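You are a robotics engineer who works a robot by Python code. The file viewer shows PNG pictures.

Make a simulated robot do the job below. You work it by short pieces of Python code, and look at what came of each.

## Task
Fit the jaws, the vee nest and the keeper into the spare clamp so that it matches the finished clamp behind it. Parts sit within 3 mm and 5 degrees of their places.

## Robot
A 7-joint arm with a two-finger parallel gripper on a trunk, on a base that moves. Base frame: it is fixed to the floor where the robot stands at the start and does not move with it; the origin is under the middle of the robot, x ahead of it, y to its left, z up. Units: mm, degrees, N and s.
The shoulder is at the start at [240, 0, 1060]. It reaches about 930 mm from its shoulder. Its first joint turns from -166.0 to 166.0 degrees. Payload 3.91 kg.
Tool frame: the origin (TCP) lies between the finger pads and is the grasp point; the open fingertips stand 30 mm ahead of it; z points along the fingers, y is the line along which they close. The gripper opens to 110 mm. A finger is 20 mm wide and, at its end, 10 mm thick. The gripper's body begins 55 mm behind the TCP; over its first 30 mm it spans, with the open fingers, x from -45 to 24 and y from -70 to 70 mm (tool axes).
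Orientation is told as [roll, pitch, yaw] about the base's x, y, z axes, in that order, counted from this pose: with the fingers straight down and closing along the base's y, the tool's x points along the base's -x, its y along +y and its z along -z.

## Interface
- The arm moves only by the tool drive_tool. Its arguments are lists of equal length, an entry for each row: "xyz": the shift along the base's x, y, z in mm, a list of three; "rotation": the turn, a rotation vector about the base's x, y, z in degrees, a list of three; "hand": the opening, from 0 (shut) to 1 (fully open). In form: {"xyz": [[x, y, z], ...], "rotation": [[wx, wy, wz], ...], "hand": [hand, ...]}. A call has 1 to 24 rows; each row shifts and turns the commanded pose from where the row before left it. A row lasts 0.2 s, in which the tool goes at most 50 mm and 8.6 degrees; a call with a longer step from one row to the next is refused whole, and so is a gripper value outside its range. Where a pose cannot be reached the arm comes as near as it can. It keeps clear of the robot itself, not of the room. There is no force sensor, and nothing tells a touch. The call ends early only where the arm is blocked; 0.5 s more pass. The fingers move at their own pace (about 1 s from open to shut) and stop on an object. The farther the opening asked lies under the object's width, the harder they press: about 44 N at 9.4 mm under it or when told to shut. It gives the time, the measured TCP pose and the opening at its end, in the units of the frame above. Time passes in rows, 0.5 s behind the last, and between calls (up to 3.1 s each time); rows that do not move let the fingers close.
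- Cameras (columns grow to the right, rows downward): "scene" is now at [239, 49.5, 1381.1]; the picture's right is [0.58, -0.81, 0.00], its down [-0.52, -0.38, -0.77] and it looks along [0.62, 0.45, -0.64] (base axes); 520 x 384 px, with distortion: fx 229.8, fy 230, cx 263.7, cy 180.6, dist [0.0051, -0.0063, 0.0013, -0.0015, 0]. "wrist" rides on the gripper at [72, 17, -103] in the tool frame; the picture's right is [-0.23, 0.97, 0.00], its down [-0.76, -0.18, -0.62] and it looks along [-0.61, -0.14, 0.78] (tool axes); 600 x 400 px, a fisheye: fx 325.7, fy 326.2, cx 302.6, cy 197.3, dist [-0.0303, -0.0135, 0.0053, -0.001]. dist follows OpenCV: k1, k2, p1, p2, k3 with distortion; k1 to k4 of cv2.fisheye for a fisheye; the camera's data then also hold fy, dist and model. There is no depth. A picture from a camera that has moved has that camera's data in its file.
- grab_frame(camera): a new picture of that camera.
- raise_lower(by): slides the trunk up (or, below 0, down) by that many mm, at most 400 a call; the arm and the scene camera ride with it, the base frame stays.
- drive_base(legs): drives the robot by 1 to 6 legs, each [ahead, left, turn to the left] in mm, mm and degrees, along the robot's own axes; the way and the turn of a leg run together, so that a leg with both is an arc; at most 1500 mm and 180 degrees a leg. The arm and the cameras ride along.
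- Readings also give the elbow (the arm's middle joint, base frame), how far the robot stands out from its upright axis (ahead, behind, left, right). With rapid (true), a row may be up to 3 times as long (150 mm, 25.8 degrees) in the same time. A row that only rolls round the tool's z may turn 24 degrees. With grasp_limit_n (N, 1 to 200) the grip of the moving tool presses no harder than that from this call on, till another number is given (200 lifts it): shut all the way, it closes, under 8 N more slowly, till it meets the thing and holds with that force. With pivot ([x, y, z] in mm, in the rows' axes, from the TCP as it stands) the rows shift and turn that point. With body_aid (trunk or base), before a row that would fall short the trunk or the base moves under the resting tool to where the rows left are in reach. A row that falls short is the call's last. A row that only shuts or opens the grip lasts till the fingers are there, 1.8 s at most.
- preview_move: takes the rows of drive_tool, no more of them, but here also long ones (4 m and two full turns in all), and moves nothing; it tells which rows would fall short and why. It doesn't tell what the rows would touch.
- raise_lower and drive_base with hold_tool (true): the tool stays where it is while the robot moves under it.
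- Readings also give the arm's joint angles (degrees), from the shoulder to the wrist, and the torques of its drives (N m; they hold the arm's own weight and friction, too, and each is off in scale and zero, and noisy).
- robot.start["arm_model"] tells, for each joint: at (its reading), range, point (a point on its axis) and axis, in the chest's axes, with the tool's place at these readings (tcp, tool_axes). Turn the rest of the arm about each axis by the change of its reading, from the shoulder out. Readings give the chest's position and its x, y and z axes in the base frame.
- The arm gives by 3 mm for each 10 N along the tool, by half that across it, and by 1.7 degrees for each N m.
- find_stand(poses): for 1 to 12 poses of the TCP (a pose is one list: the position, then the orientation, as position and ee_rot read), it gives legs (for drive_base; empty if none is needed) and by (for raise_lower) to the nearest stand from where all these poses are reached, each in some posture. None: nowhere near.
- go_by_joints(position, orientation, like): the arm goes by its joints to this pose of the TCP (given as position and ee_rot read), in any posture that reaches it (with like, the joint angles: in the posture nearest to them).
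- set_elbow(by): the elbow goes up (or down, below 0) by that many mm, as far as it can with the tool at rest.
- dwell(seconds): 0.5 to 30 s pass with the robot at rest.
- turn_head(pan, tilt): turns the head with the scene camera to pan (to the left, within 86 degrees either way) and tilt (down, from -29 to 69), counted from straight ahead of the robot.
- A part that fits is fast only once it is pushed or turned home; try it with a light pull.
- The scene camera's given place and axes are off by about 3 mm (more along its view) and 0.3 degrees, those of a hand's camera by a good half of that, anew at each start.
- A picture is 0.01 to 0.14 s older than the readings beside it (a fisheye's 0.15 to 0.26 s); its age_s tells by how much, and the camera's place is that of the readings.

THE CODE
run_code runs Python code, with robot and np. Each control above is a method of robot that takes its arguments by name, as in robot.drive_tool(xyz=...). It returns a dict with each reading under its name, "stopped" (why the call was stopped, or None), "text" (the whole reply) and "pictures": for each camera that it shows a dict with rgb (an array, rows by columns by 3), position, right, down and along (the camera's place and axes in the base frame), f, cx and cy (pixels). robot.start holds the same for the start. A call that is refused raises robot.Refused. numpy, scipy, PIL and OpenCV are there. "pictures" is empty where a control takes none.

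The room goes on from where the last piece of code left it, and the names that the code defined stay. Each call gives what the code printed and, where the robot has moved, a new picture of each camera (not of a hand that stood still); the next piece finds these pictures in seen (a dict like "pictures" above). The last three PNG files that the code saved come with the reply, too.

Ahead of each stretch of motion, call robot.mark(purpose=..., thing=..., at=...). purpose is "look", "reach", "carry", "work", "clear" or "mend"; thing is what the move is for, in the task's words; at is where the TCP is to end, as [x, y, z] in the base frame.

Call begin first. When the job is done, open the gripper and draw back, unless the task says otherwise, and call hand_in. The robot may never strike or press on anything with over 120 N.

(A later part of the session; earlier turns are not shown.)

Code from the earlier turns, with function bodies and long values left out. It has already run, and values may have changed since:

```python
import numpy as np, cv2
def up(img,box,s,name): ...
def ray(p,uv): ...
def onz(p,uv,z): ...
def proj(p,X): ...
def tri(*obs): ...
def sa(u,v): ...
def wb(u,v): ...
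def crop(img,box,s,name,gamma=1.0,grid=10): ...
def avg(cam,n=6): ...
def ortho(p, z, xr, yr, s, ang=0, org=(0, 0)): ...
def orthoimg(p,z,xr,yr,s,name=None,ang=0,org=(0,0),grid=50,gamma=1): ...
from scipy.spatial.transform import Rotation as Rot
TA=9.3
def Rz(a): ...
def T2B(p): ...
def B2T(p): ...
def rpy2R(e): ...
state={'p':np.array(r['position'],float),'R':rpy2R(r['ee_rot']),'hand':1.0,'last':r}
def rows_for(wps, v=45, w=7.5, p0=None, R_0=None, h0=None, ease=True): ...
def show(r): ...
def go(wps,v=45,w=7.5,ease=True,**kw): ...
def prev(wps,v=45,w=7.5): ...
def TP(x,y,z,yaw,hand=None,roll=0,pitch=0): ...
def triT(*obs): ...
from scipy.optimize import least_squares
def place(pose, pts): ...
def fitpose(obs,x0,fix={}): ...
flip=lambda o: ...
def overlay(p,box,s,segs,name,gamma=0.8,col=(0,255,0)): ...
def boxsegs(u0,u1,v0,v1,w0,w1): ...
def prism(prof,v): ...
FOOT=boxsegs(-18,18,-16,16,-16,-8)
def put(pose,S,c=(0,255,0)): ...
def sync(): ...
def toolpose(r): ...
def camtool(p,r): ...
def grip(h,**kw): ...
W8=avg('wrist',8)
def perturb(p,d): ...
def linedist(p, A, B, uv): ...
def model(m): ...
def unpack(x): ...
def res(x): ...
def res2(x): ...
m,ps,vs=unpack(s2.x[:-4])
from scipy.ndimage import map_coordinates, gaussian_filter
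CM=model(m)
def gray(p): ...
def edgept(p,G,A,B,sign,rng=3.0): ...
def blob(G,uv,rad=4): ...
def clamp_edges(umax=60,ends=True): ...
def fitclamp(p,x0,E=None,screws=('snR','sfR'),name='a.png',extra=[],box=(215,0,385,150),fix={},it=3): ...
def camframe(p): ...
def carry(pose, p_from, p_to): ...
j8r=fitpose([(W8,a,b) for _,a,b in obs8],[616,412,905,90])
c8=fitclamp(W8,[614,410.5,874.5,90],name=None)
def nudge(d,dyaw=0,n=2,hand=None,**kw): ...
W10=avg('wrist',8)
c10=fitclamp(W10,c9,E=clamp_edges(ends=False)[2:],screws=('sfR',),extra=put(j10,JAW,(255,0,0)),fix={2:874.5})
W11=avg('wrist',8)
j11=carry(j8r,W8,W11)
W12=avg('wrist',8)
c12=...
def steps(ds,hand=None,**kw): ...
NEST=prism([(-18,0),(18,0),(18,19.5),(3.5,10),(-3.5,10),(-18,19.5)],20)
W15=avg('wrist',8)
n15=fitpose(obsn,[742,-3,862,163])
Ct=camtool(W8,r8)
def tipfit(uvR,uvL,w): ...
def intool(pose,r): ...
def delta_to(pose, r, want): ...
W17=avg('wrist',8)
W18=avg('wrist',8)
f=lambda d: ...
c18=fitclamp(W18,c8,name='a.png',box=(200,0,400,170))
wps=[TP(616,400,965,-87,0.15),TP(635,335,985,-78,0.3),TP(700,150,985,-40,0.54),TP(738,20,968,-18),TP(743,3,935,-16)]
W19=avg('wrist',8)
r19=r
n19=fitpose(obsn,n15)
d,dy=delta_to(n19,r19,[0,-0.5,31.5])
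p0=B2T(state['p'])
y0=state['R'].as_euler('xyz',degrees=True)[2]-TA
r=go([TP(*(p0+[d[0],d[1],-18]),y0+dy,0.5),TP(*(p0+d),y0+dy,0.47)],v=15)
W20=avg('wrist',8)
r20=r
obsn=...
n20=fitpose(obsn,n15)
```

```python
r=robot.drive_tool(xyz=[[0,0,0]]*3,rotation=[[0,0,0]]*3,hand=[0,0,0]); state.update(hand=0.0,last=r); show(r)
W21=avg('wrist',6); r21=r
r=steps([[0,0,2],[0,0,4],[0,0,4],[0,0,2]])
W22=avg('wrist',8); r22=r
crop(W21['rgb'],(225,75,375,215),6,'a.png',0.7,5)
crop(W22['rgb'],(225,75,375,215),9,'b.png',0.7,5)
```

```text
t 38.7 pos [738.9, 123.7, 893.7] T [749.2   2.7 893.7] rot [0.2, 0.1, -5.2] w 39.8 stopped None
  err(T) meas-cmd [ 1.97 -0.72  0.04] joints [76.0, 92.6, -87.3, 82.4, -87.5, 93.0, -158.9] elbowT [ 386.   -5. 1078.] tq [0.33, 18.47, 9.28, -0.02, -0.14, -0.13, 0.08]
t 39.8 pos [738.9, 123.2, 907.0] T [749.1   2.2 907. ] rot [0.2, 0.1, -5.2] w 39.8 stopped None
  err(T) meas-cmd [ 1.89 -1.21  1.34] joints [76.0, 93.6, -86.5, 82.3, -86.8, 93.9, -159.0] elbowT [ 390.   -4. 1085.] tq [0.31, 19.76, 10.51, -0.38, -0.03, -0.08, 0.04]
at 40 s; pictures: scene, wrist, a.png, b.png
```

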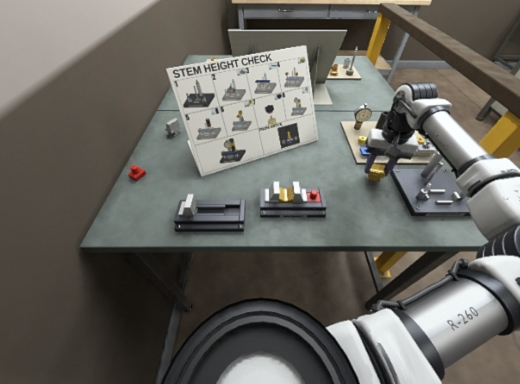

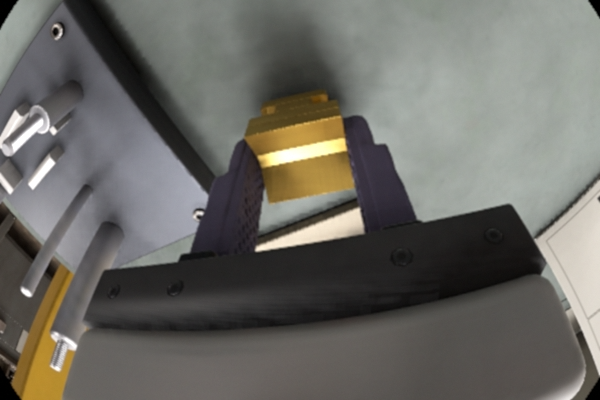

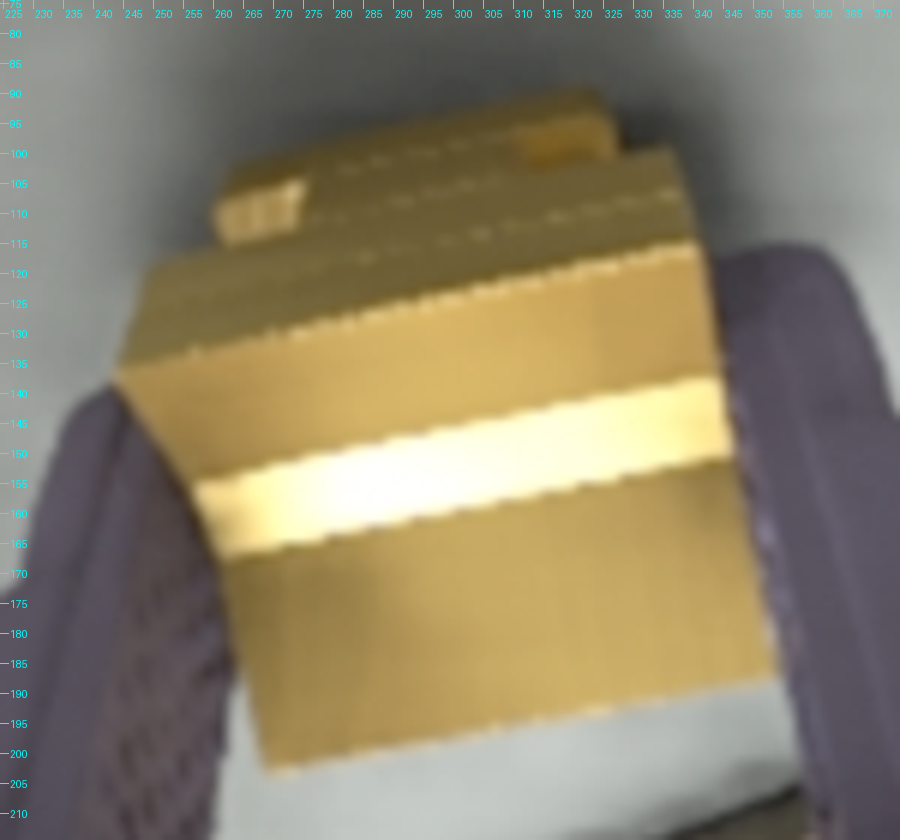

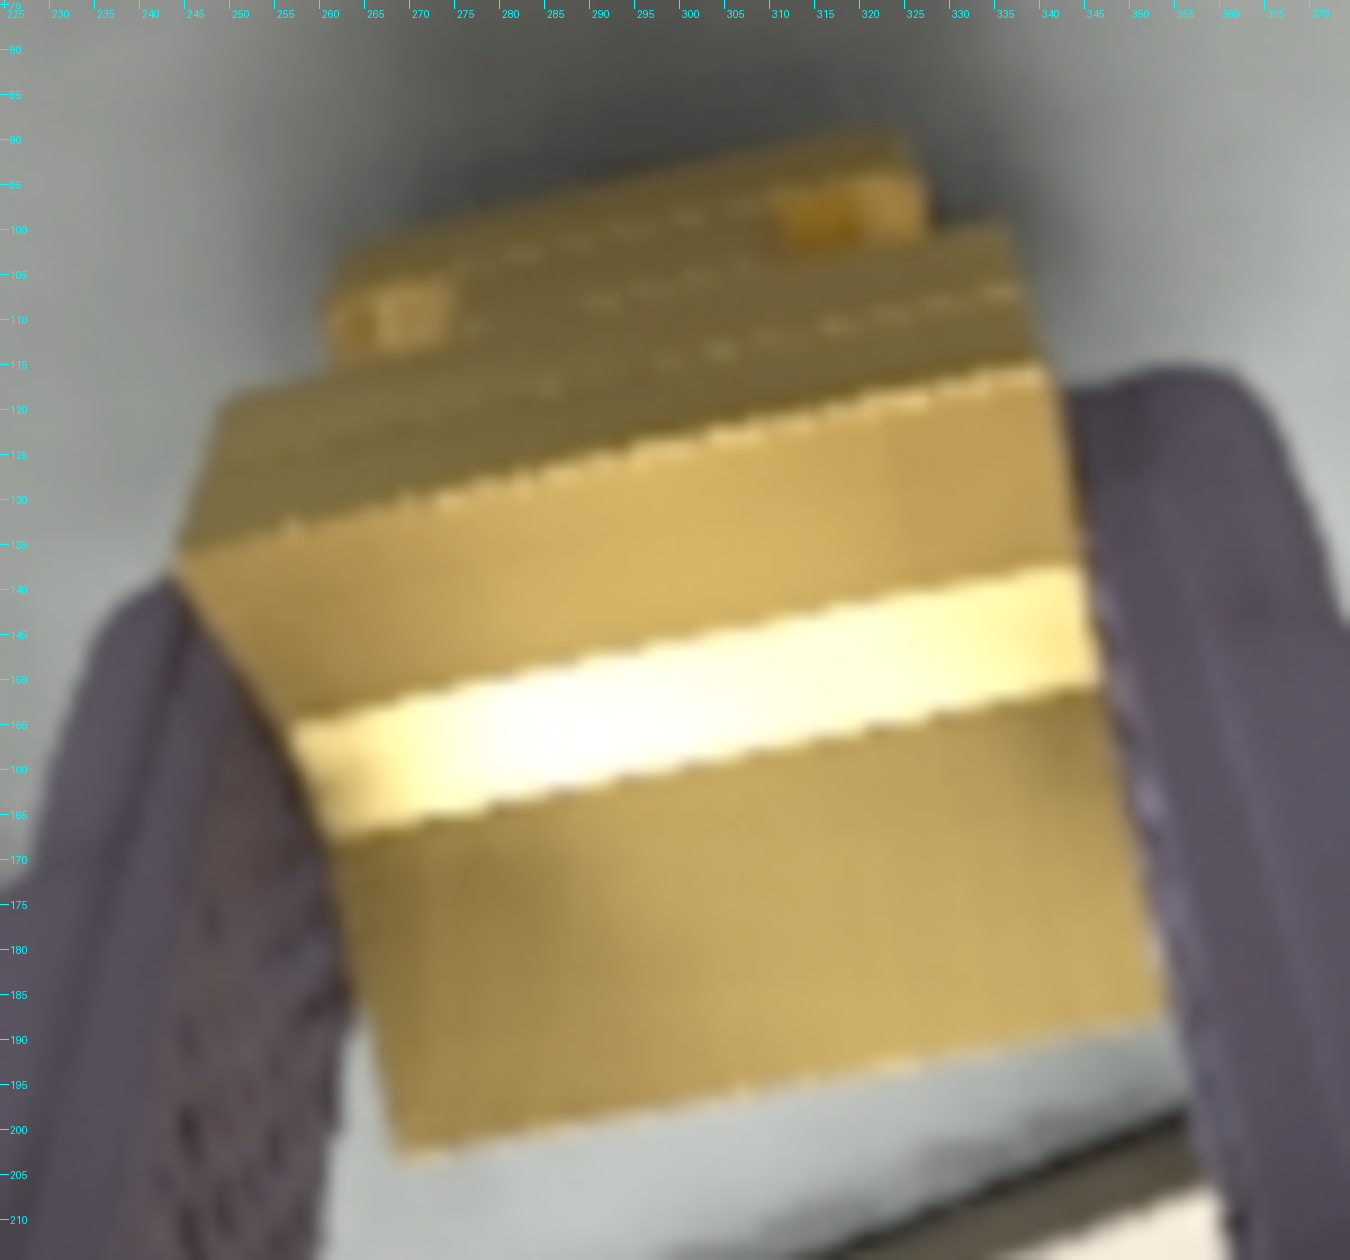

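```python
obsn=[(W22,(18,20,19),(243.4,136.5)),(W22,(18,-20,19),(341.3,114.8)),(W22,(3.5,20,9.5),(256.8,155)),(W22,(3.5,-20,9.5),(344.6,137)),(W22,(-3.5,20,9.5),(261.2,168.2)),(W22,(-3.5,-20,9.5),(347,150.3)),(W22,(-18,20,19),(268.4,204)),(W22,(-18,-20,19),(354.6,187.3)),(W22,(18,-20,1),(336.5,98.8)),(W22,(18,20,1),(249.3,118.6))]
n22=fitpose(obsn,n20+[0,0,13,0]); print(intool(n22,r22))
robot.mark(purpose="carry",thing="vee nest",at=T2B([614,412,909]).tolist())
p0=B2T(state['p'])
r=go([TP(p0[0]-1,p0[1]+2,930,-15),TP(738,30,962,-20)],v=16)
W23=avg('wrist',4)
def shift(Wa,Wb,box):
    x0,y0,x1,y1=box
    a=cv2.cvtColor(Wa['rgb'],cv2.COLOR_RGB2GRAY).astype(np.float32);b=cv2.cvtColor(Wb['rgb'],cv2.COLOR_RGB2GRAY).astype(np.float32)
    R=cv2.matchTemplate(b[y0-8:y1+8,x0-8:x1+8],a[y0:y1,x0:x1],cv2.TM_CCOEFF_NORMED); _,mx,_,l=cv2.minMaxLoc(R); return (l[0]-8,l[1]-8,round(mx,2))
sh=shift(W22,W23,(262,118,342,180)); print(sh)
if r['width']>38 and abs(sh[0])<=1 and abs(sh[1])<=1:
    wps=[TP(715,85,982,-33),TP(670,220,985,-58),TP(625,355,982,-83),TP(613,410,958,-90),TP(612,412,936,-90)]
    r=go(wps,v=32,w=6)
    W24=avg('wrist',8); r24=r; print(shift(W22,W24,(262,118,342,180)))
    crop(W24['rgb'],(180,0,420,220),6,'a.png',0.7)
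```

```text
pose [747.67   3.3  874.83 165.72] rms 0.42 [-0.3  0.6 -0.1  0.8 -0.2 -0.3  0.  -0.7  0.  -0.9  0.2 -0.5  0.3  0.1
 -0.   0.6  0.2  0.2 -0.1 -0. ]
(array([ 1.6 ,  0.62, 32.17]), -0.22)
t 41.3 pos [724.3, 147.6, 961.5] T [738.6  28.6 961.5] rot [0.1, -0.2, -10.5] w 39.8 stopped None
  err(T) meas-cmd [ 0.63 -1.39 -0.5 ] joints [77.1, 97.9, -82.7, 86.8, -82.4, 97.5, -149.4] elbowT [ 3.850e+02 -1.000e+00  1.112e+03] tq [0.18, 18.82, 10.38, -0.71, -0.03, -0.12, 0.03]
(0, 0, 0.99)
t 44.8 pos [539.0, 505.5, 938.3] T [613.6 411.8 938.3] rot [0.3, 0.0, -80.7] w 39.8 stopped None
  err(T) meas-cmd [ 1.61 -0.25  2.3 ] joints [55.6, 106.1, -82.5, 131.1, -73.4, 84.9, -14.1] elbowT [ 491.   72. 1162.] tq [0.46, 12.03, 8.89, -2.32, -0.03, -0.3, 0.09]
(-2, 0, 0.87)
at 45 s; pictures: scene, wrist, a.png
```

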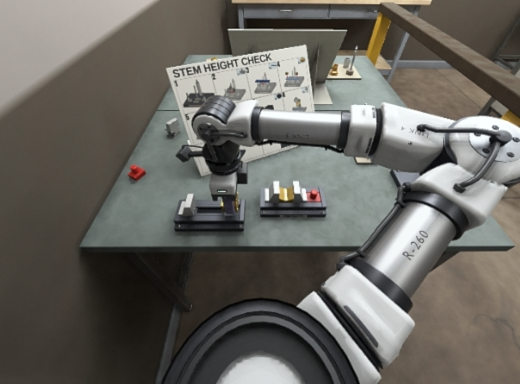

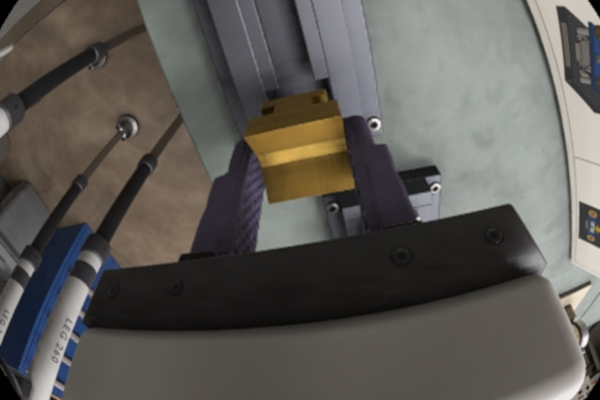

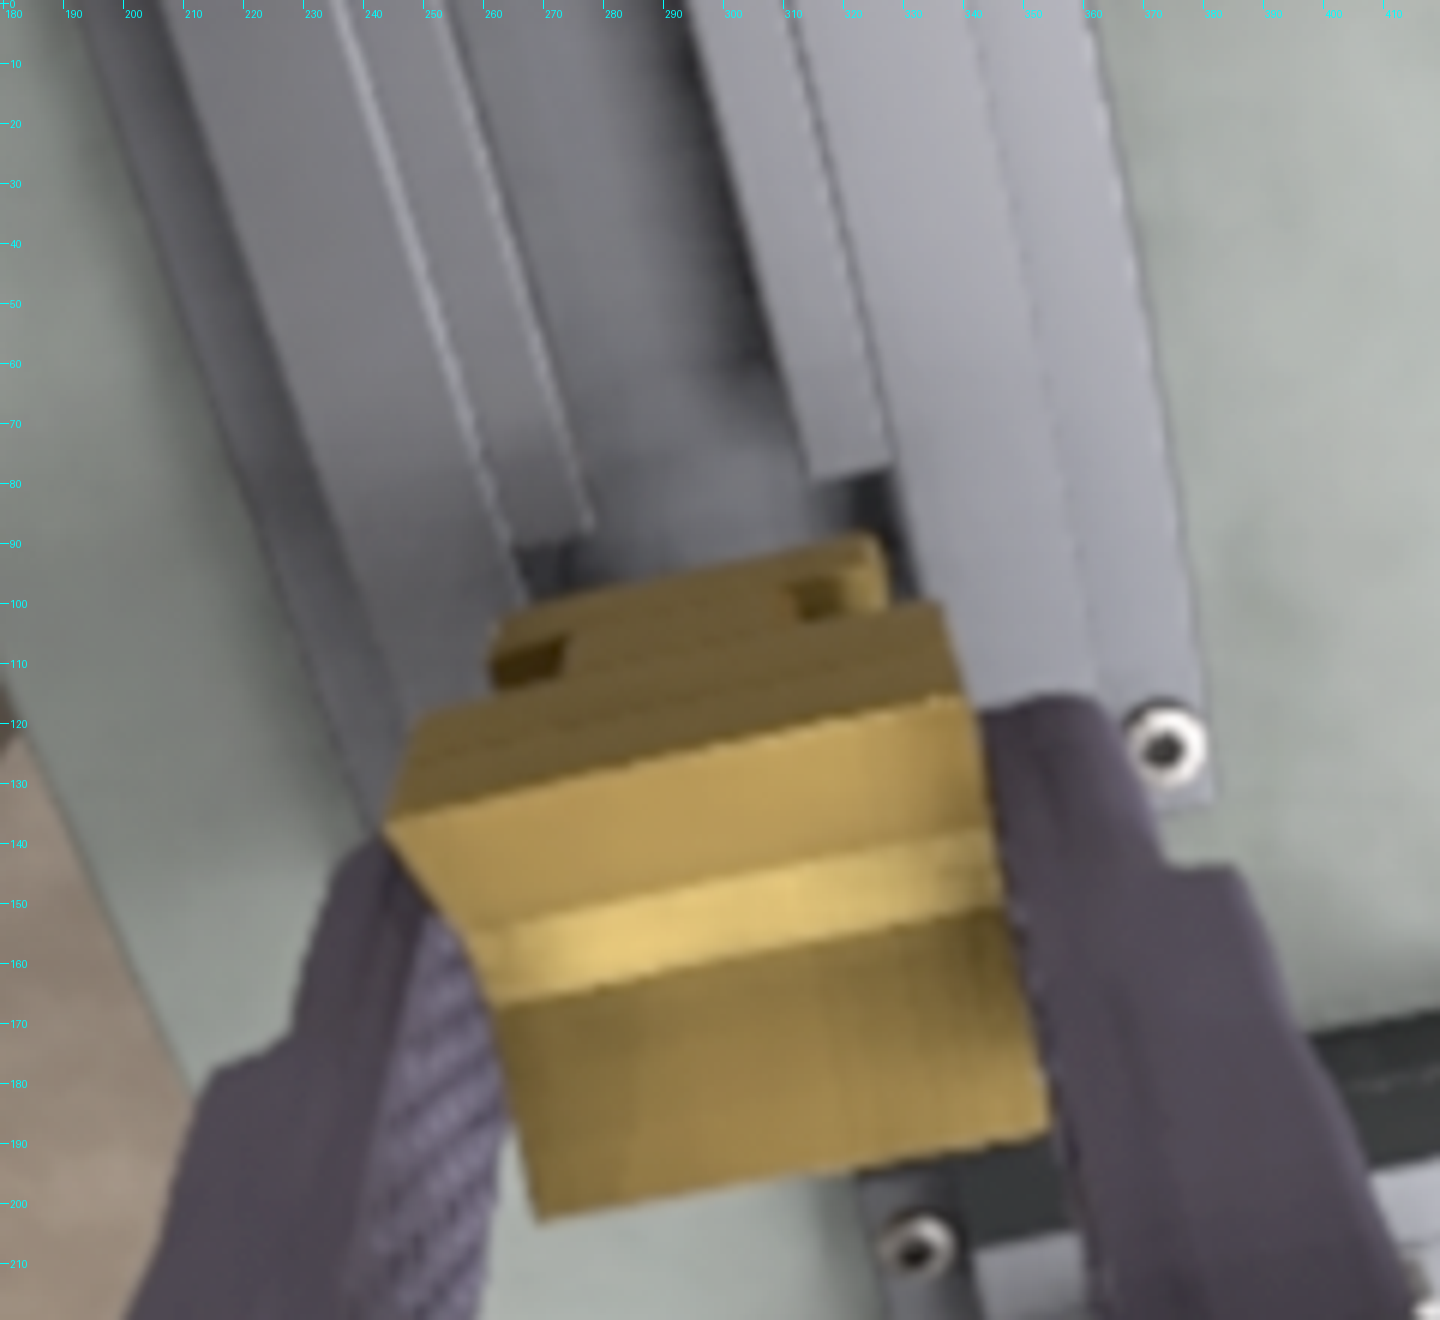

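```python
def inframe(pose,X): return (B2T(X)-pose[:3])@Rz(pose[3])
for n in('snL','sfL'): CM['F'+n]=tuple(inframe(ps['S'],place(ps['F'],CM[n])[0])); print(n,np.round(CM['F'+n],2))
for W,c in((W8,c8),(W18,c18)):
    uv=blob(gray(W),proj(W,place(c,CM['FsfL']))[0],3); print(uv,proj(W,place(c,CM['FsfL']))[0],inframe(c,onz(W,uv,c[2]-14)).round(2))
c18b=fitclamp(W18,c18,screws=('snR','sfR','FsfL'),name=None)
n24=carry(n22,W22,W24)
c24=fitclamp(W24,c18,screws=('sfR','FsfL','FsnL'),extra=put(n24,NEST,(255,0,0))+put(n24,FOOT,(255,0,0)),box=(230,40,450,220)); print('rel',(n24-c24).round(2))
```

```text
snL [-82.19  -1.94 -14.01]
sfL [-82.13 -80.54 -14.01]
[429.57564532 174.25698803] [429.48549142 175.09751306] [-81.4 -80.6 -14. ]
[435.41226675 191.26717664] [435.73211623 191.82151551] [-81.49 -80.22 -14.  ]
clamp [613.48 411.43 874.07  89.92] res [ 0.8 -0.2  0.5 -0.2  0.3 -0.2  0.3 -0.4  0.2 -0.4  0.1  0.1 -0.2  0.
  0.4 -0.3  0.1  0.3]
clamp [613.35 410.96 876.04  89.85] res [ 0.9 -0.2  0.3 -0.1  0.2 -0.2  0.2 -0.3  0.1 -0.3 -0.2 -0.1  0.4  0.
  0.3  0.5 -0.1 -0.4]
rel [-1.58  0.77 31.07  0.32]
at 45 s; pictures: a.png
```

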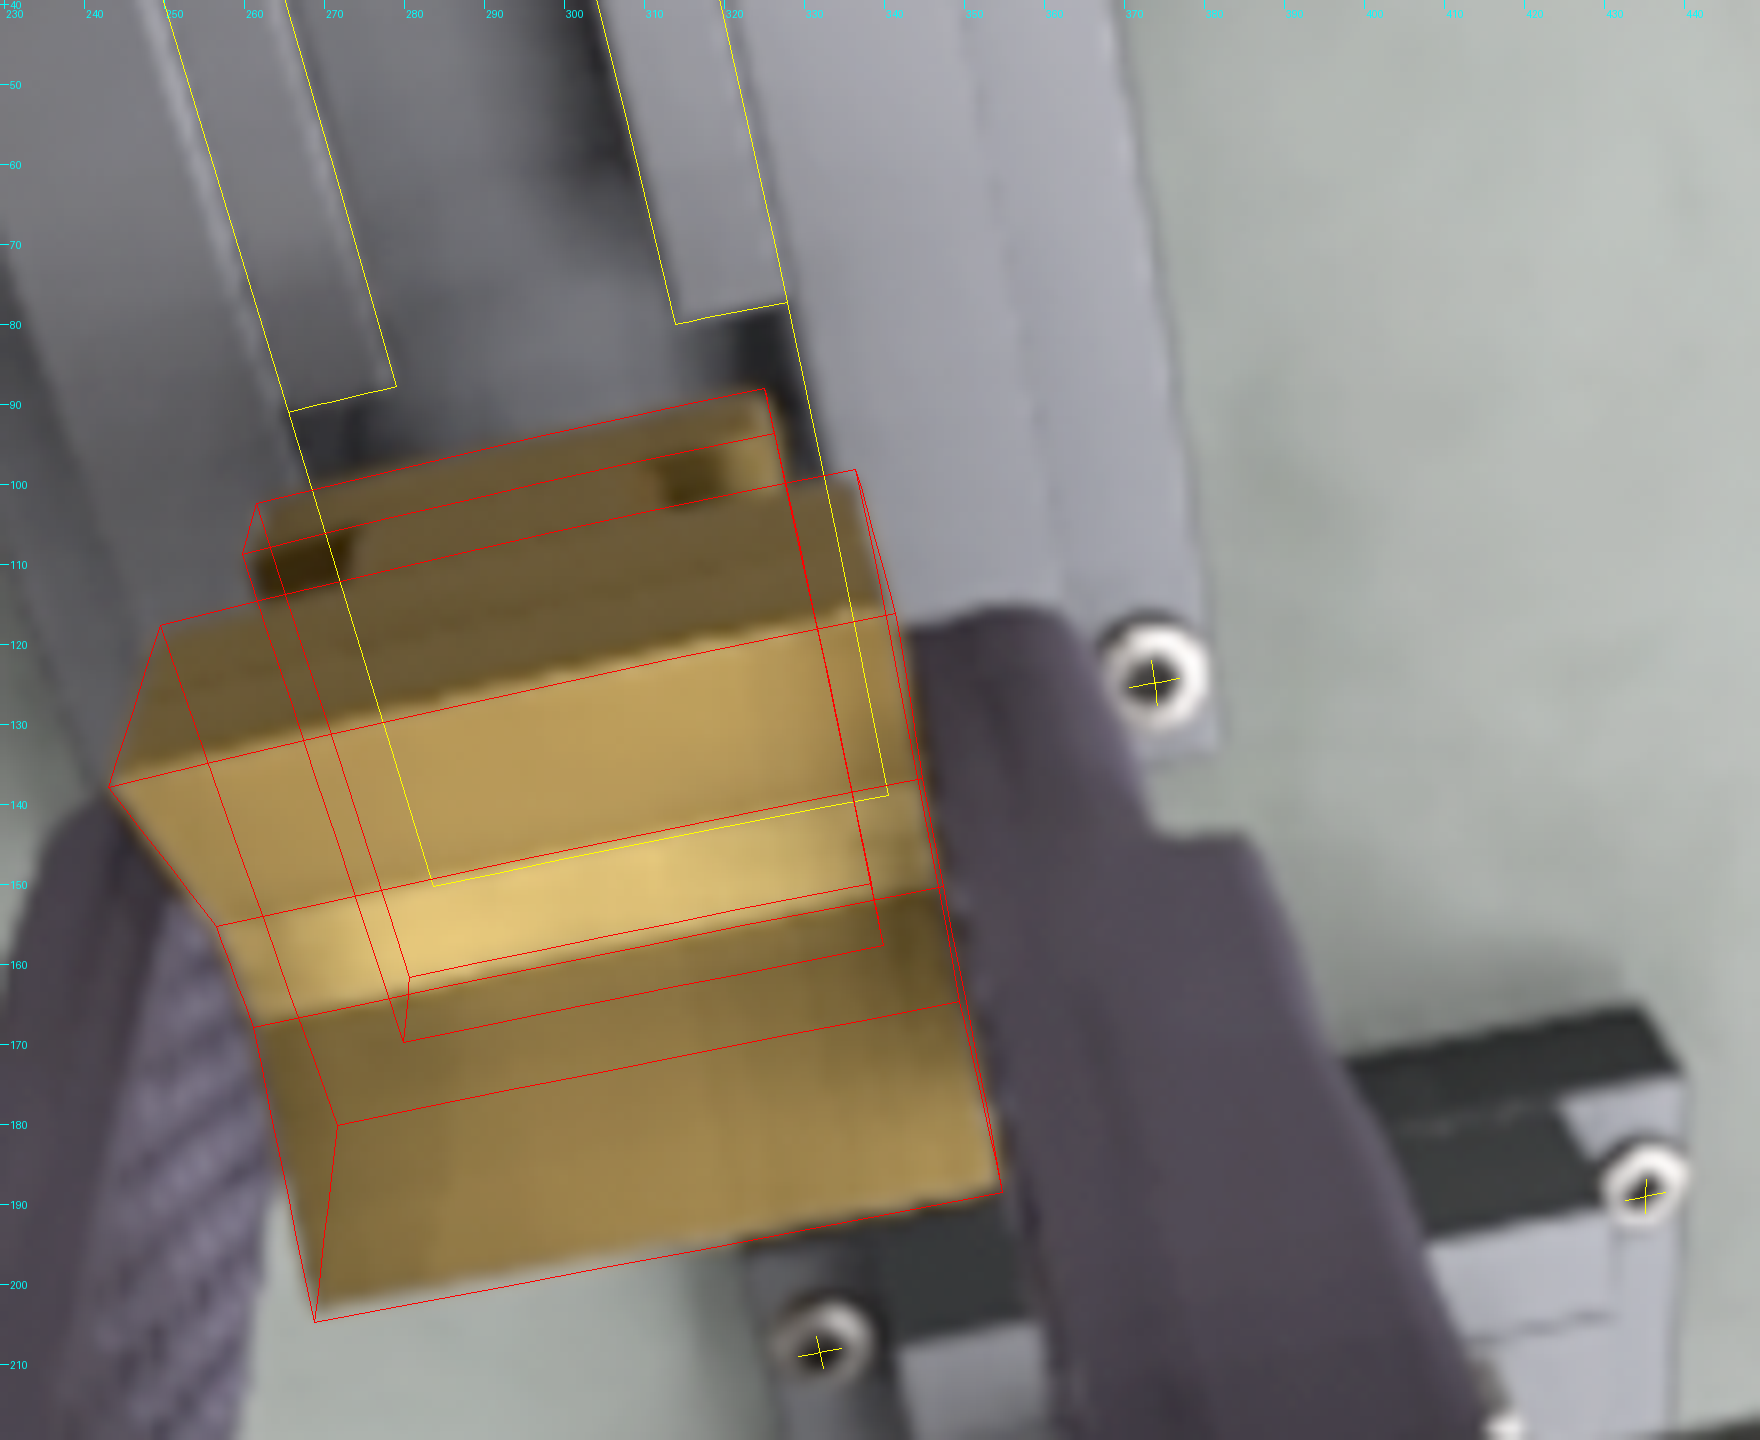

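```python
r=nudge([1.5,-0.9,-12],-0.2,3)
def meas(part,Wref,c0,S,screws=('sfR','FsfL','FsnL'),E=None,box=(230,40,460,230)):
    W=avg('wrist',8); n=carry(part,Wref,W)
    c=fitclamp(W,c0,E=E,screws=screws,extra=put(n,S,(255,0,0)),box=box); print('rel',(n-c).round(2)); return W,n,c
W25,n25,c25=meas(n22,W22,c24,FOOT,screws=('FsfL','FsnL'))
```

```text
t 45.8 pos [540.3, 504.0, 924.1] T [614.6 410.1 924.1] rot [0.3, 0.0, -80.7] w 39.8 stopped None
  err(T) meas-cmd [ 1.15 -1.04  0.1 ] joints [55.5, 105.3, -84.3, 131.4, -75.2, 84.0, -14.1] elbowT [ 494.   70. 1161.] tq [0.2, 12.45, 8.82, -2.16, -0.13, -0.23, 0.11]
clamp [613.88 411.73 877.3   89.87] res [ 0.5 -0.3  0.2 -0.1  0.3 -0.2  0.3 -0.2  0.1 -0.3 -0.1  0.   0.2  0.3
  0.   0. ]
rel [-0.37  0.   16.24  0.39]
at 46 s; pictures: scene, wrist, a.png
```

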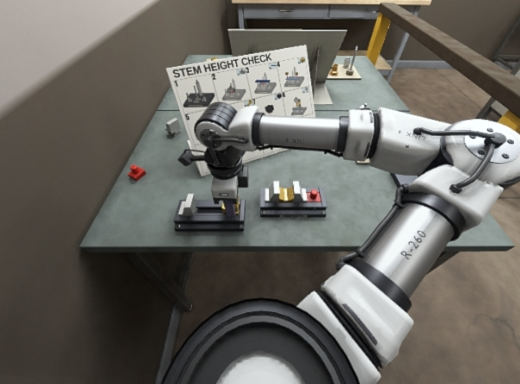

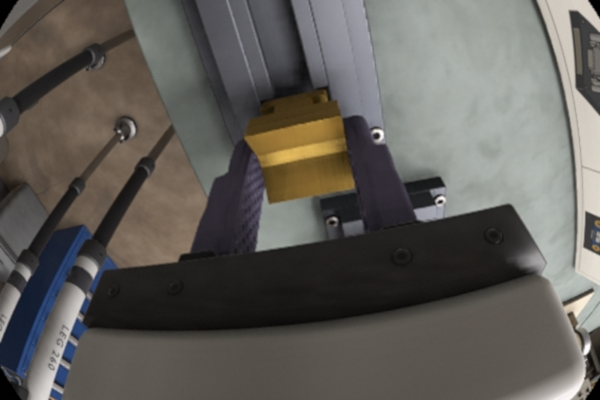

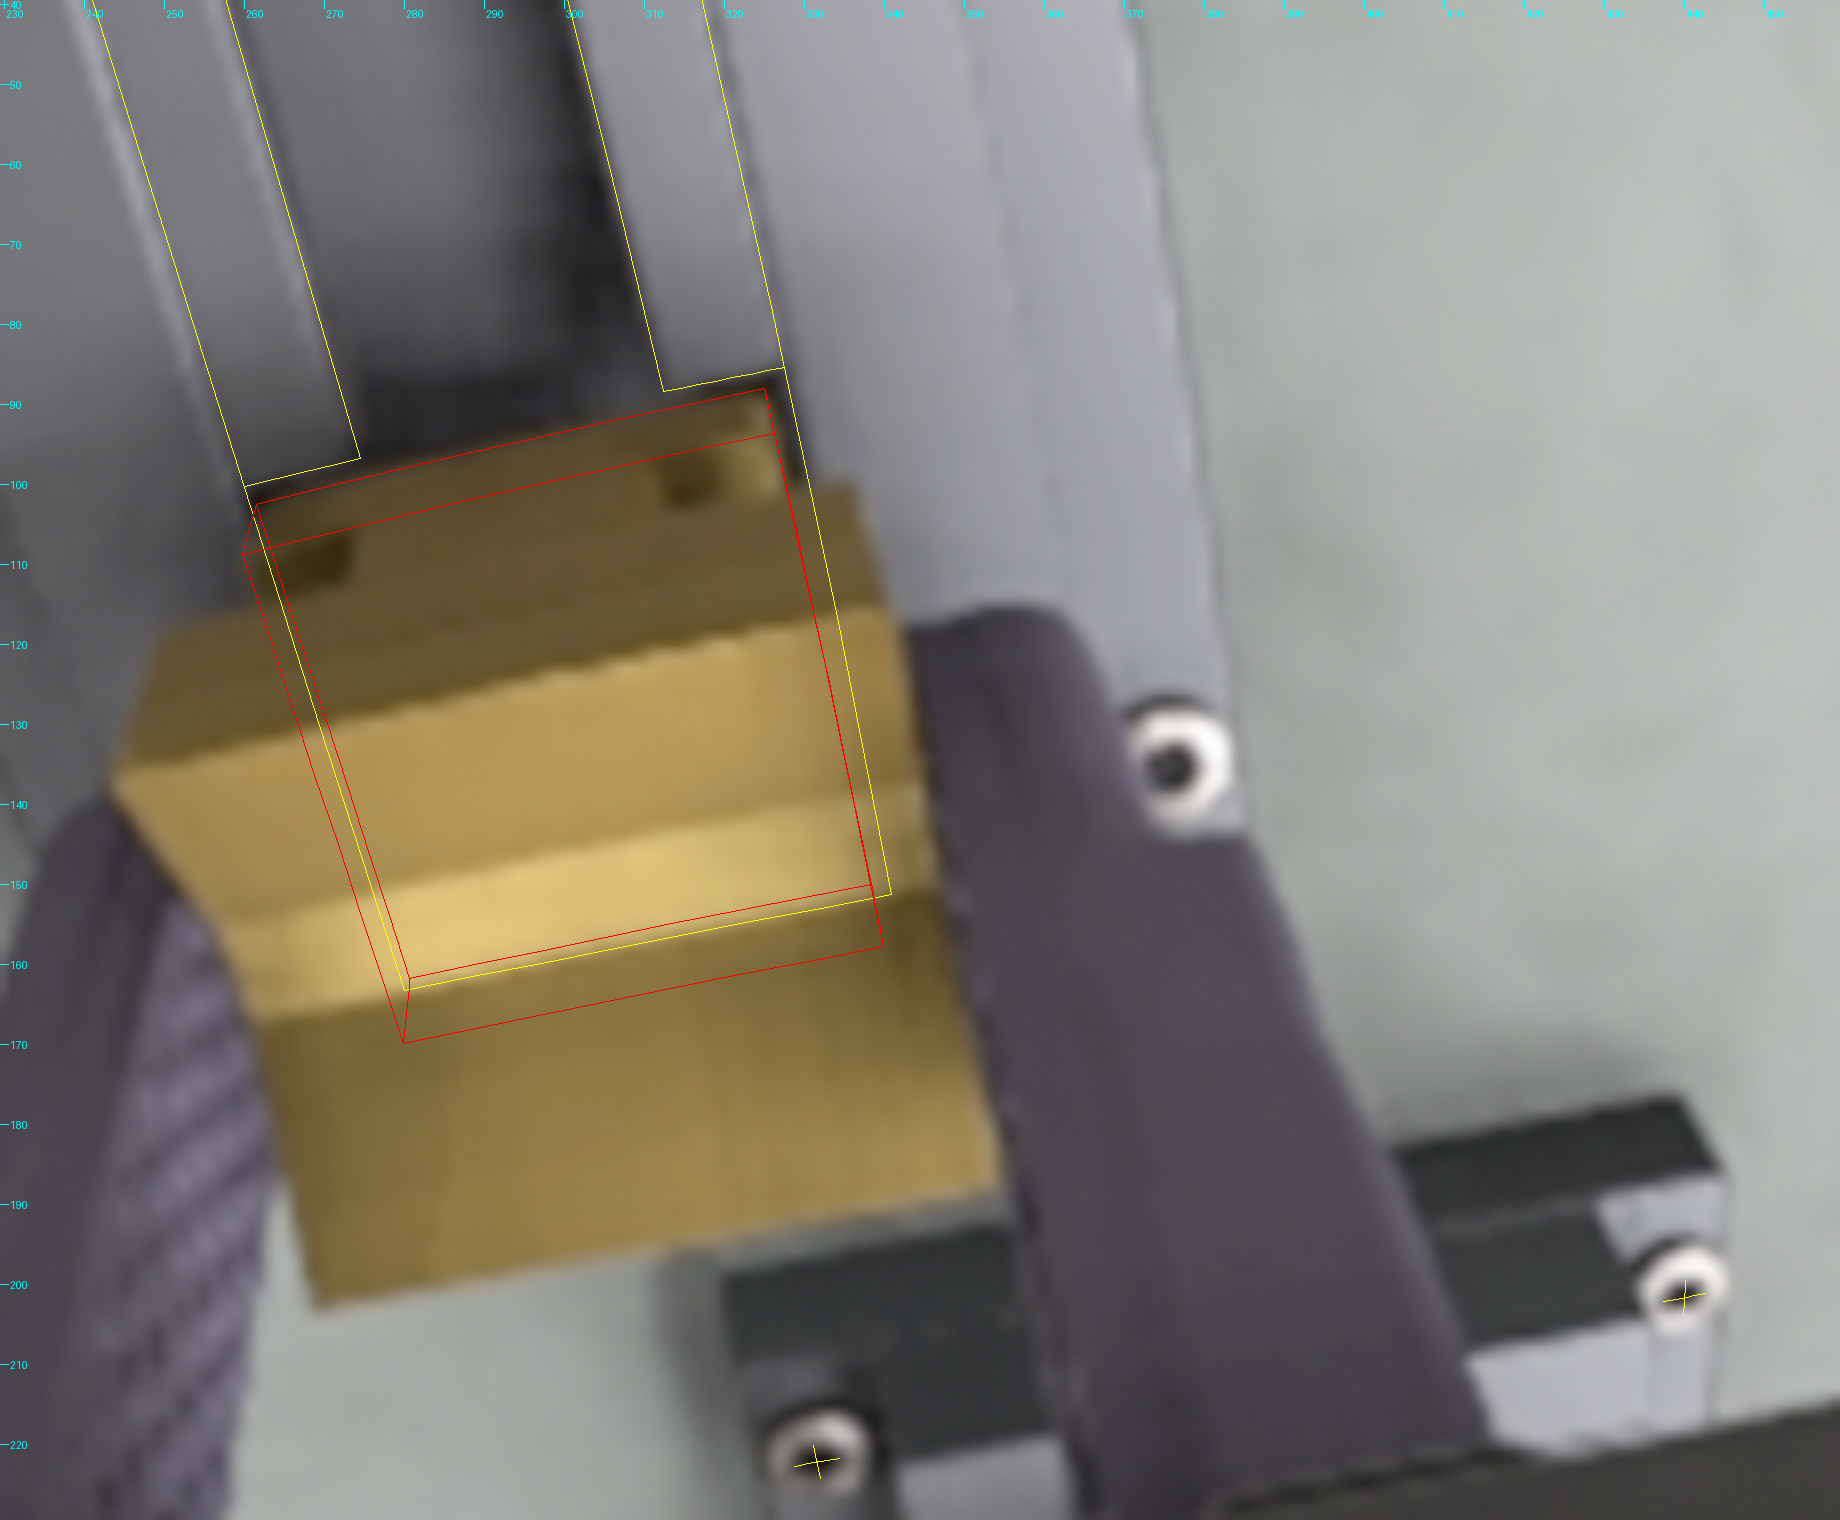

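```python
r=nudge([0.3,-0.1,-6],0,2)
En=clamp_edges(ends=False)
W26,n26,c26=meas(n22,W22,c25,NEST,screws=('FsfL','FsnL'),E=En)
rel=n26-c26
if rel[2]<12.5:
    r=nudge([-rel[0]*0.5,0,-(rel[2]+1.0)],0,3)
    W26,n26,c26=meas(n22,W22,c26,NEST,screws=('FsfL',),E=En[2:],box=(230,40,470,250))
```

```text
t 46.5 pos [541.5, 504.2, 918.5] T [615.9 410.1 918.5] rot [0.3, -0.1, -80.7] w 39.8 stopped None
  err(T) meas-cmd [ 2.06 -0.94  0.5 ] joints [55.3, 105.0, -85.2, 131.5, -76.0, 83.6, -14.0] elbowT [ 492.   70. 1156.] tq [-0.18, 11.67, 8.92, -2.37, -0.27, -0.29, 0.13]
clamp [614.95 411.78 877.05  89.74] res [ 0.1 -0.   0.2 -0.   0.3 -0.1  0.1 -0.2  0.1 -0.3  0.4  0.3 -0.1 -0.2]
rel [ 0.32 -0.63 12.3   0.47]
t 47.3 pos [540.5, 505.4, 909.4] T [615.1 411.4 909.4] rot [0.2, 0.0, -80.6] w 39.8 stopped None
  err(T) meas-cmd [1.43 0.41 4.7 ] joints [54.9, 104.4, -86.7, 131.6, -77.3, 82.9, -13.7] elbowT [ 497.   72. 1154.] tq [-0.02, 10.67, 5.48, -1.26, -0.29, -0.42, -0.01]
clamp [613.62 406.19 876.24  89.84] res [-0.1  0.1  0.   0.1  0.1 -0.1  0.  -0.2  0.   0. ]
rel [0.21 5.   1.56 0.43]
at 47 s; pictures: scene, wrist, a.png
```

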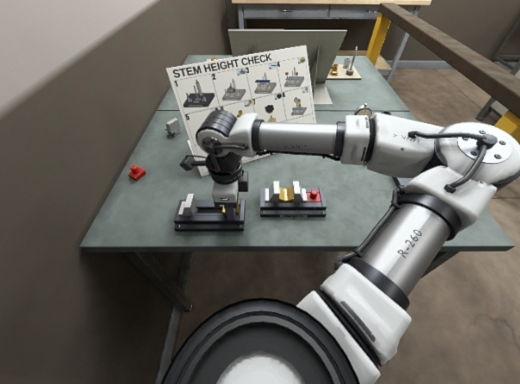

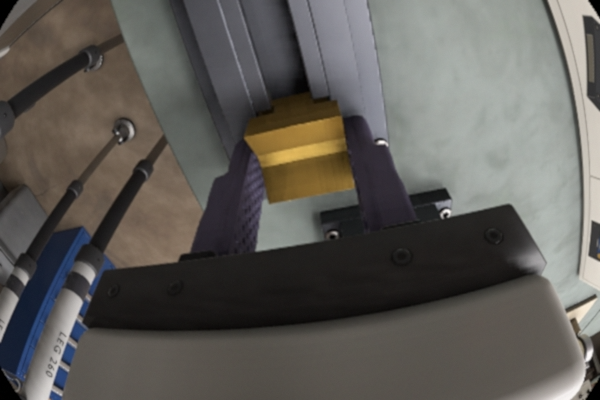

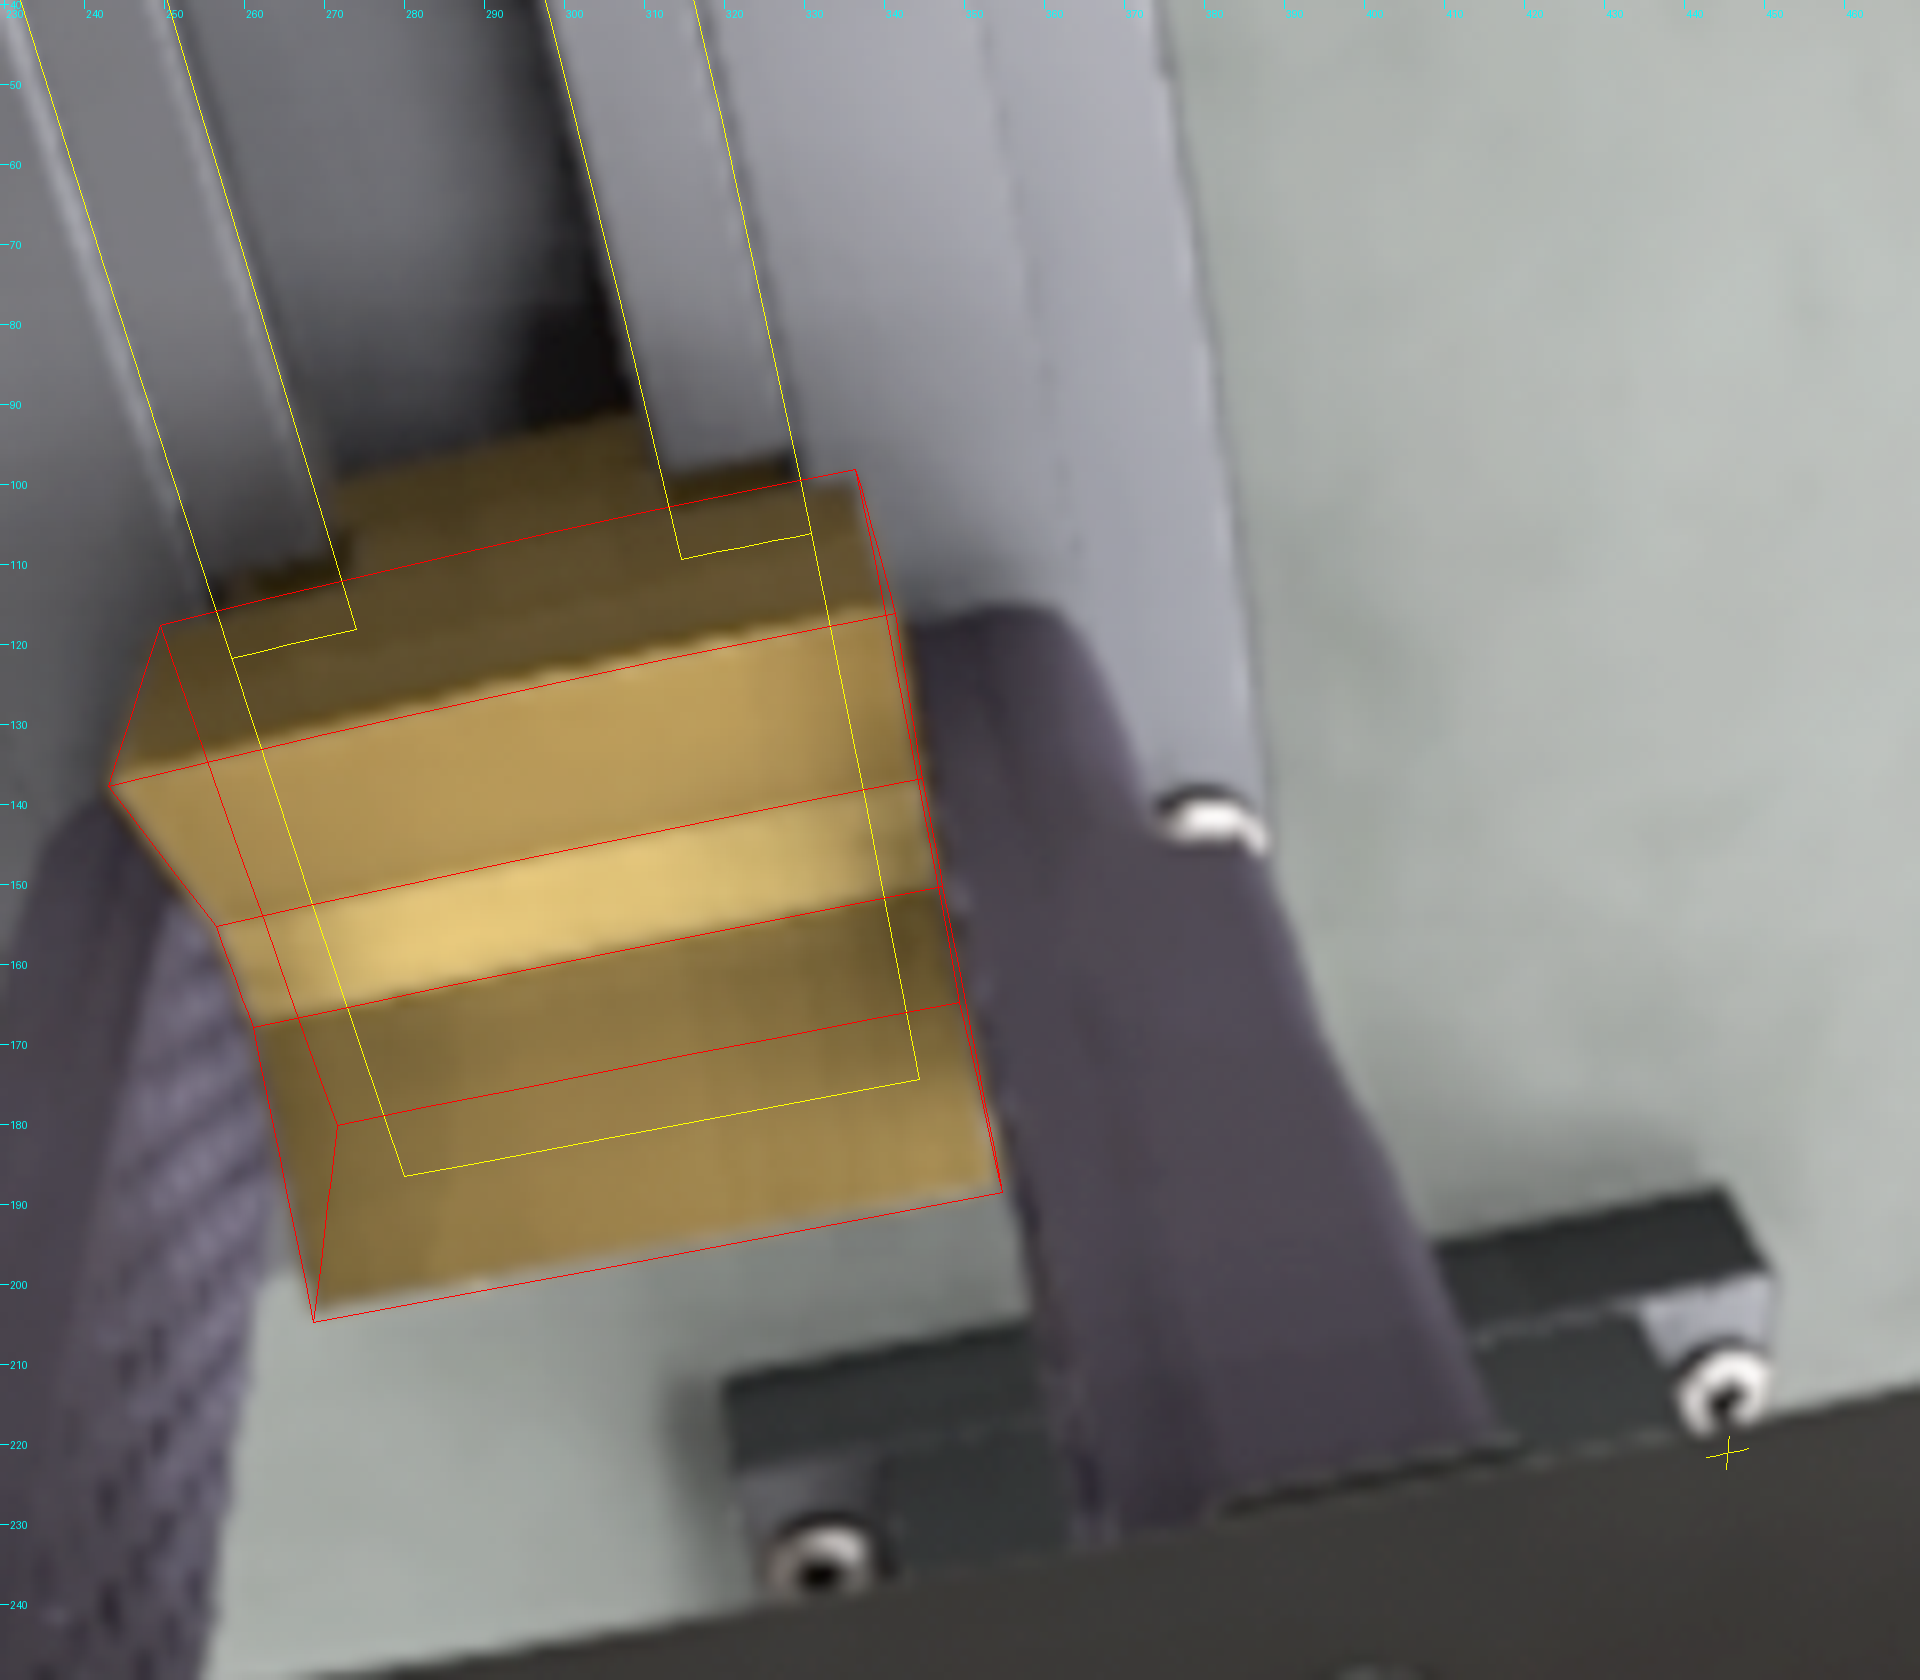

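```python
def fitclamp2(p,x0,pts,E):
    G=gray(p); x=np.array(x0,float)
    for k in range(3):
        L=[]
        for A,B,sg in E:
            A_,B_=place(x,A)[0],place(x,B)[0]
            if proj(p,[A_,B_])[:,1].min()<1: continue
            uv,g=edgept(p,G,A_,B_,sg,[4,2,1.5][k]); L.append((A,B,uv))
        f=lambda x: np.concatenate([linedist(p,place(x,A)[0],place(x,B)[0],uv) for A,B,uv in L]+[proj(p,place(x,CM[n]))[0]-uv for n,uv in pts])
        s=least_squares(f,x,loss='soft_l1',f_scale=.5); x=s.x
    print('clamp',x.round(2),s.fun.round(1)); return x
c26=fitclamp2(W26,c25,[('FsfL',(445,214.7)),('FsnL',(332.2,236.2)),('lfi',(312.3,98.9)),('lfo',(329,95.5))],En[2:]); print('rel',(n26-c26).round(2))
c11b=fitclamp2(W11,c25,[('FsfL',blob(gray(W11),(446,205),2)),('FsnL',blob(gray(W11),(332,228),2)),('sfR',(379.63,135.76))],En[2:]); print('jaw seated rel',(j11-c11b).round(2))
```

```text
clamp [613.55 411.06 875.06  89.88] [ 0.1 -0.1  0.2 -0.3  0.1 -0.4  0.2 -0.5  0.4  0.1 -0.   0.2 -0.2 -0.1
 -0.5  0.1]
rel [0.28 0.14 2.74 0.39]
clamp [614.15 411.69 876.84  89.82] [ 0.5 -0.1  0.6 -0.2  0.5 -0.3 -0.4  0.3  0.6 -0.1 -0.2  0.3 -0.1]
jaw seated rel [-0.34  0.31 -0.25  0.32]
at 47 s; pictures: none, as the robot has not moved
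```

```python
import matplotlib
matplotlib.use('Agg')
import matplotlib.pyplot as plt
def profile(W,c,u0,u1,depth):
    # lateral profile on a plane 'depth' below the camera
    pose=np.array(c,float); pose[2]=W['position'][2]-depth
    v=np.arange(-55,55,0.1); G=gray(W); out=[]
    for u in np.arange(u0,u1,1.):
        q=proj(W,place(pose,np.stack([np.full_like(v,u),v,0*v],1))); out.append(map_coordinates(G,[q[:,1],q[:,0]],order=1))
    return v,np.mean(out,0)
fig,ax=plt.subplots(2,1,figsize=(16,10))
for W,c,n in((W10,c10,'jaw -2'),(W11,c11b,'jaw seated'),(W12,c12,'jaw slid'),(W26,c26,'nest')):
    v,pr=profile(W,c,40,55,138); ax[0].plot(v,pr,label=n); g=np.gradient(gaussian_filter(pr,2)); ax[1].plot(v,g,label=n)
    def pk(a,b,s): m=(v>a)&(v<b); return v[m][np.argmax(s*g[m])]
    e=[pk(29,35,-1),pk(-12,-7,-1),pk(36,44,1),pk(-43,-37,-1)]
    print(n,np.round(e,2),'cam above clamp',round(W['position'][2]-c[2],2))
ax[0].legend(); plt.savefig('a.png')
print('in-hand depth: jaw',W8['position'][2]-j8r[2],'nest',W22['position'][2]-n22[2])
```

```text
Traceback (most recent call last):
  File "code49", line 2, in <module>
    import matplotlib
ModuleNotFoundError: No module named 'matplotlib'
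at 47 s; pictures: none, as the robot has not moved
```

```python
def profile(W,c,u0,u1,depth):
    pose=np.array(c,float); pose[2]=W['position'][2]-depth
    v=np.arange(-55,55,0.05); G=gray(W); out=[]
    for u in np.arange(u0,u1,1.):
        q=proj(W,place(pose,np.stack([np.full_like(v,u),v,0*v],1))); out.append(map_coordinates(G,[q[:,1],q[:,0]],order=1))
    return v,np.mean(out,0)
def widths(W,c,n):
    v,pr=profile(W,c,42,56,138); g=np.gradient(gaussian_filter(pr,5))
    def pk(a,b,s): m=(v>a)&(v<b); return v[m][np.argmax(s*g[m])]
    e=np.array([pk(26,35,-1),pk(-12,-7,-1),pk(34,44,1),pk(-44,-36,1)])
    print(n,np.round(e,2),'w',(e[0]-e[3]).round(2),(e[2]-e[3]).round(2),(e[0]-e[1]).round(2),'cam above clamp',round(W['position'][2]-c[2],2))
for W,c,n in((W25,c25,'nest hover'),(W10,c10,'jaw -2'),(W11,c11b,'jaw seated'),(W12,c12,'jaw slid'),(W26,c26,'nest')): widths(W,c,n)
print('in-hand depth: jaw',W8['position'][2]-j8r[2],'nest',W22['position'][2]-n22[2])
```

```text
nest hover [ 27.95 -10.1   34.5  -38.85] w 66.8 73.35 38.05 cam above clamp 150.7
jaw -2 [ 31.3   -9.75  37.75 -40.45] w 71.75 78.2 41.05 cam above clamp 140.4
jaw seated [ 32.15  -9.7   38.7  -40.65] w 72.8 79.35 41.85 cam above clamp 138.06
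jaw slid [ 31.95  -9.8   38.5  -40.95] w 72.9 79.45 41.75 cam above clamp 139.3
nest [ 32.4  -9.5  38.9 -40.9] w 73.3 79.8 41.9 cam above clamp 137.14
in-hand depth: jaw 138.1447545809266 nest 134.46775280974134
at 47 s; pictures: none, as the robot has not moved
```

```python
T=[((416.0,105.3),(188.7,153.0),110),((377.2,111.7),(223.3,144.3),72.3),((363.7,114.0),(235.2,141.2),59.8)]
def f(x): return np.concatenate([np.r_[proj(Ct,[x[0],x[1]+w/2+x[3],x[2]])[0]-a,proj(Ct,[x[0],x[1]-w/2-x[3],x[2]])[0]-b] for a,b,w in T])
s=least_squares(f,[10,0,30,0]); print(s.x.round(2),s.fun.round(2))
AM=robot.start['arm_model']
def fk(r):
    q=np.array(r['joint angles'])-AM['at']; Rm=np.eye(3); t=np.zeros(3); P=[];A=[]
    for i in range(7):
        p=Rm@np.array(AM['point'][i])+t; a=Rm@np.array(AM['axis'][i]); P.append(p);A.append(a)
        Q=Rot.from_rotvec(np.radians(q[i])*a/np.linalg.norm(a)).as_matrix(); Rm=Q@Rm; t=Q@(t-p)+p
    tcp=Rm@np.array(AM['tcp'])+t; Cx=np.array(r['chest axes']).T; c=np.array(r['chest position'])
    return [Cx@p+c for p in P],[Cx@a for a in A],Cx@tcp+c
def force(r,tq0):
    P,A,tcp=fk(r); pt=tcp+[0,0,-40]
    J=np.array([np.cross(a,pt-p)/1000 for p,a in zip(P,A)]); w=1/np.array([.4,.5,.5,.4,.15,.15,.1])
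    F=np.linalg.lstsq(J*w[:,None],-(np.array(r['joint torques'])-tq0)*w,rcond=None)[0]; return B2T(F).round(1)
print('force on the hand',force(state['last'],np.array([0.0,12.05,8.87,-2.26,-0.2,-0.26,0.12])))
Ss=avg('scene',8); crop(Ss['rgb'],(200,180,260,240),16,'b.png',0.7,5)
crop(W26['rgb'],(290,80,400,160),12,'a.png',0.6,5); crop(W11['rgb'],(290,80,400,160),12,'c.png',0.6,5)
```

```text
[ 9.51 -0.81 29.27  0.52] [ 0.36  0.26  0.33 -0.17 -0.17  0.12 -0.27 -0.26 -0.09  0.14 -0.16 -0.12]
force on the hand [-0.4 -0.4 11.1]
at 47 s; pictures: b.png, a.png, c.png
```

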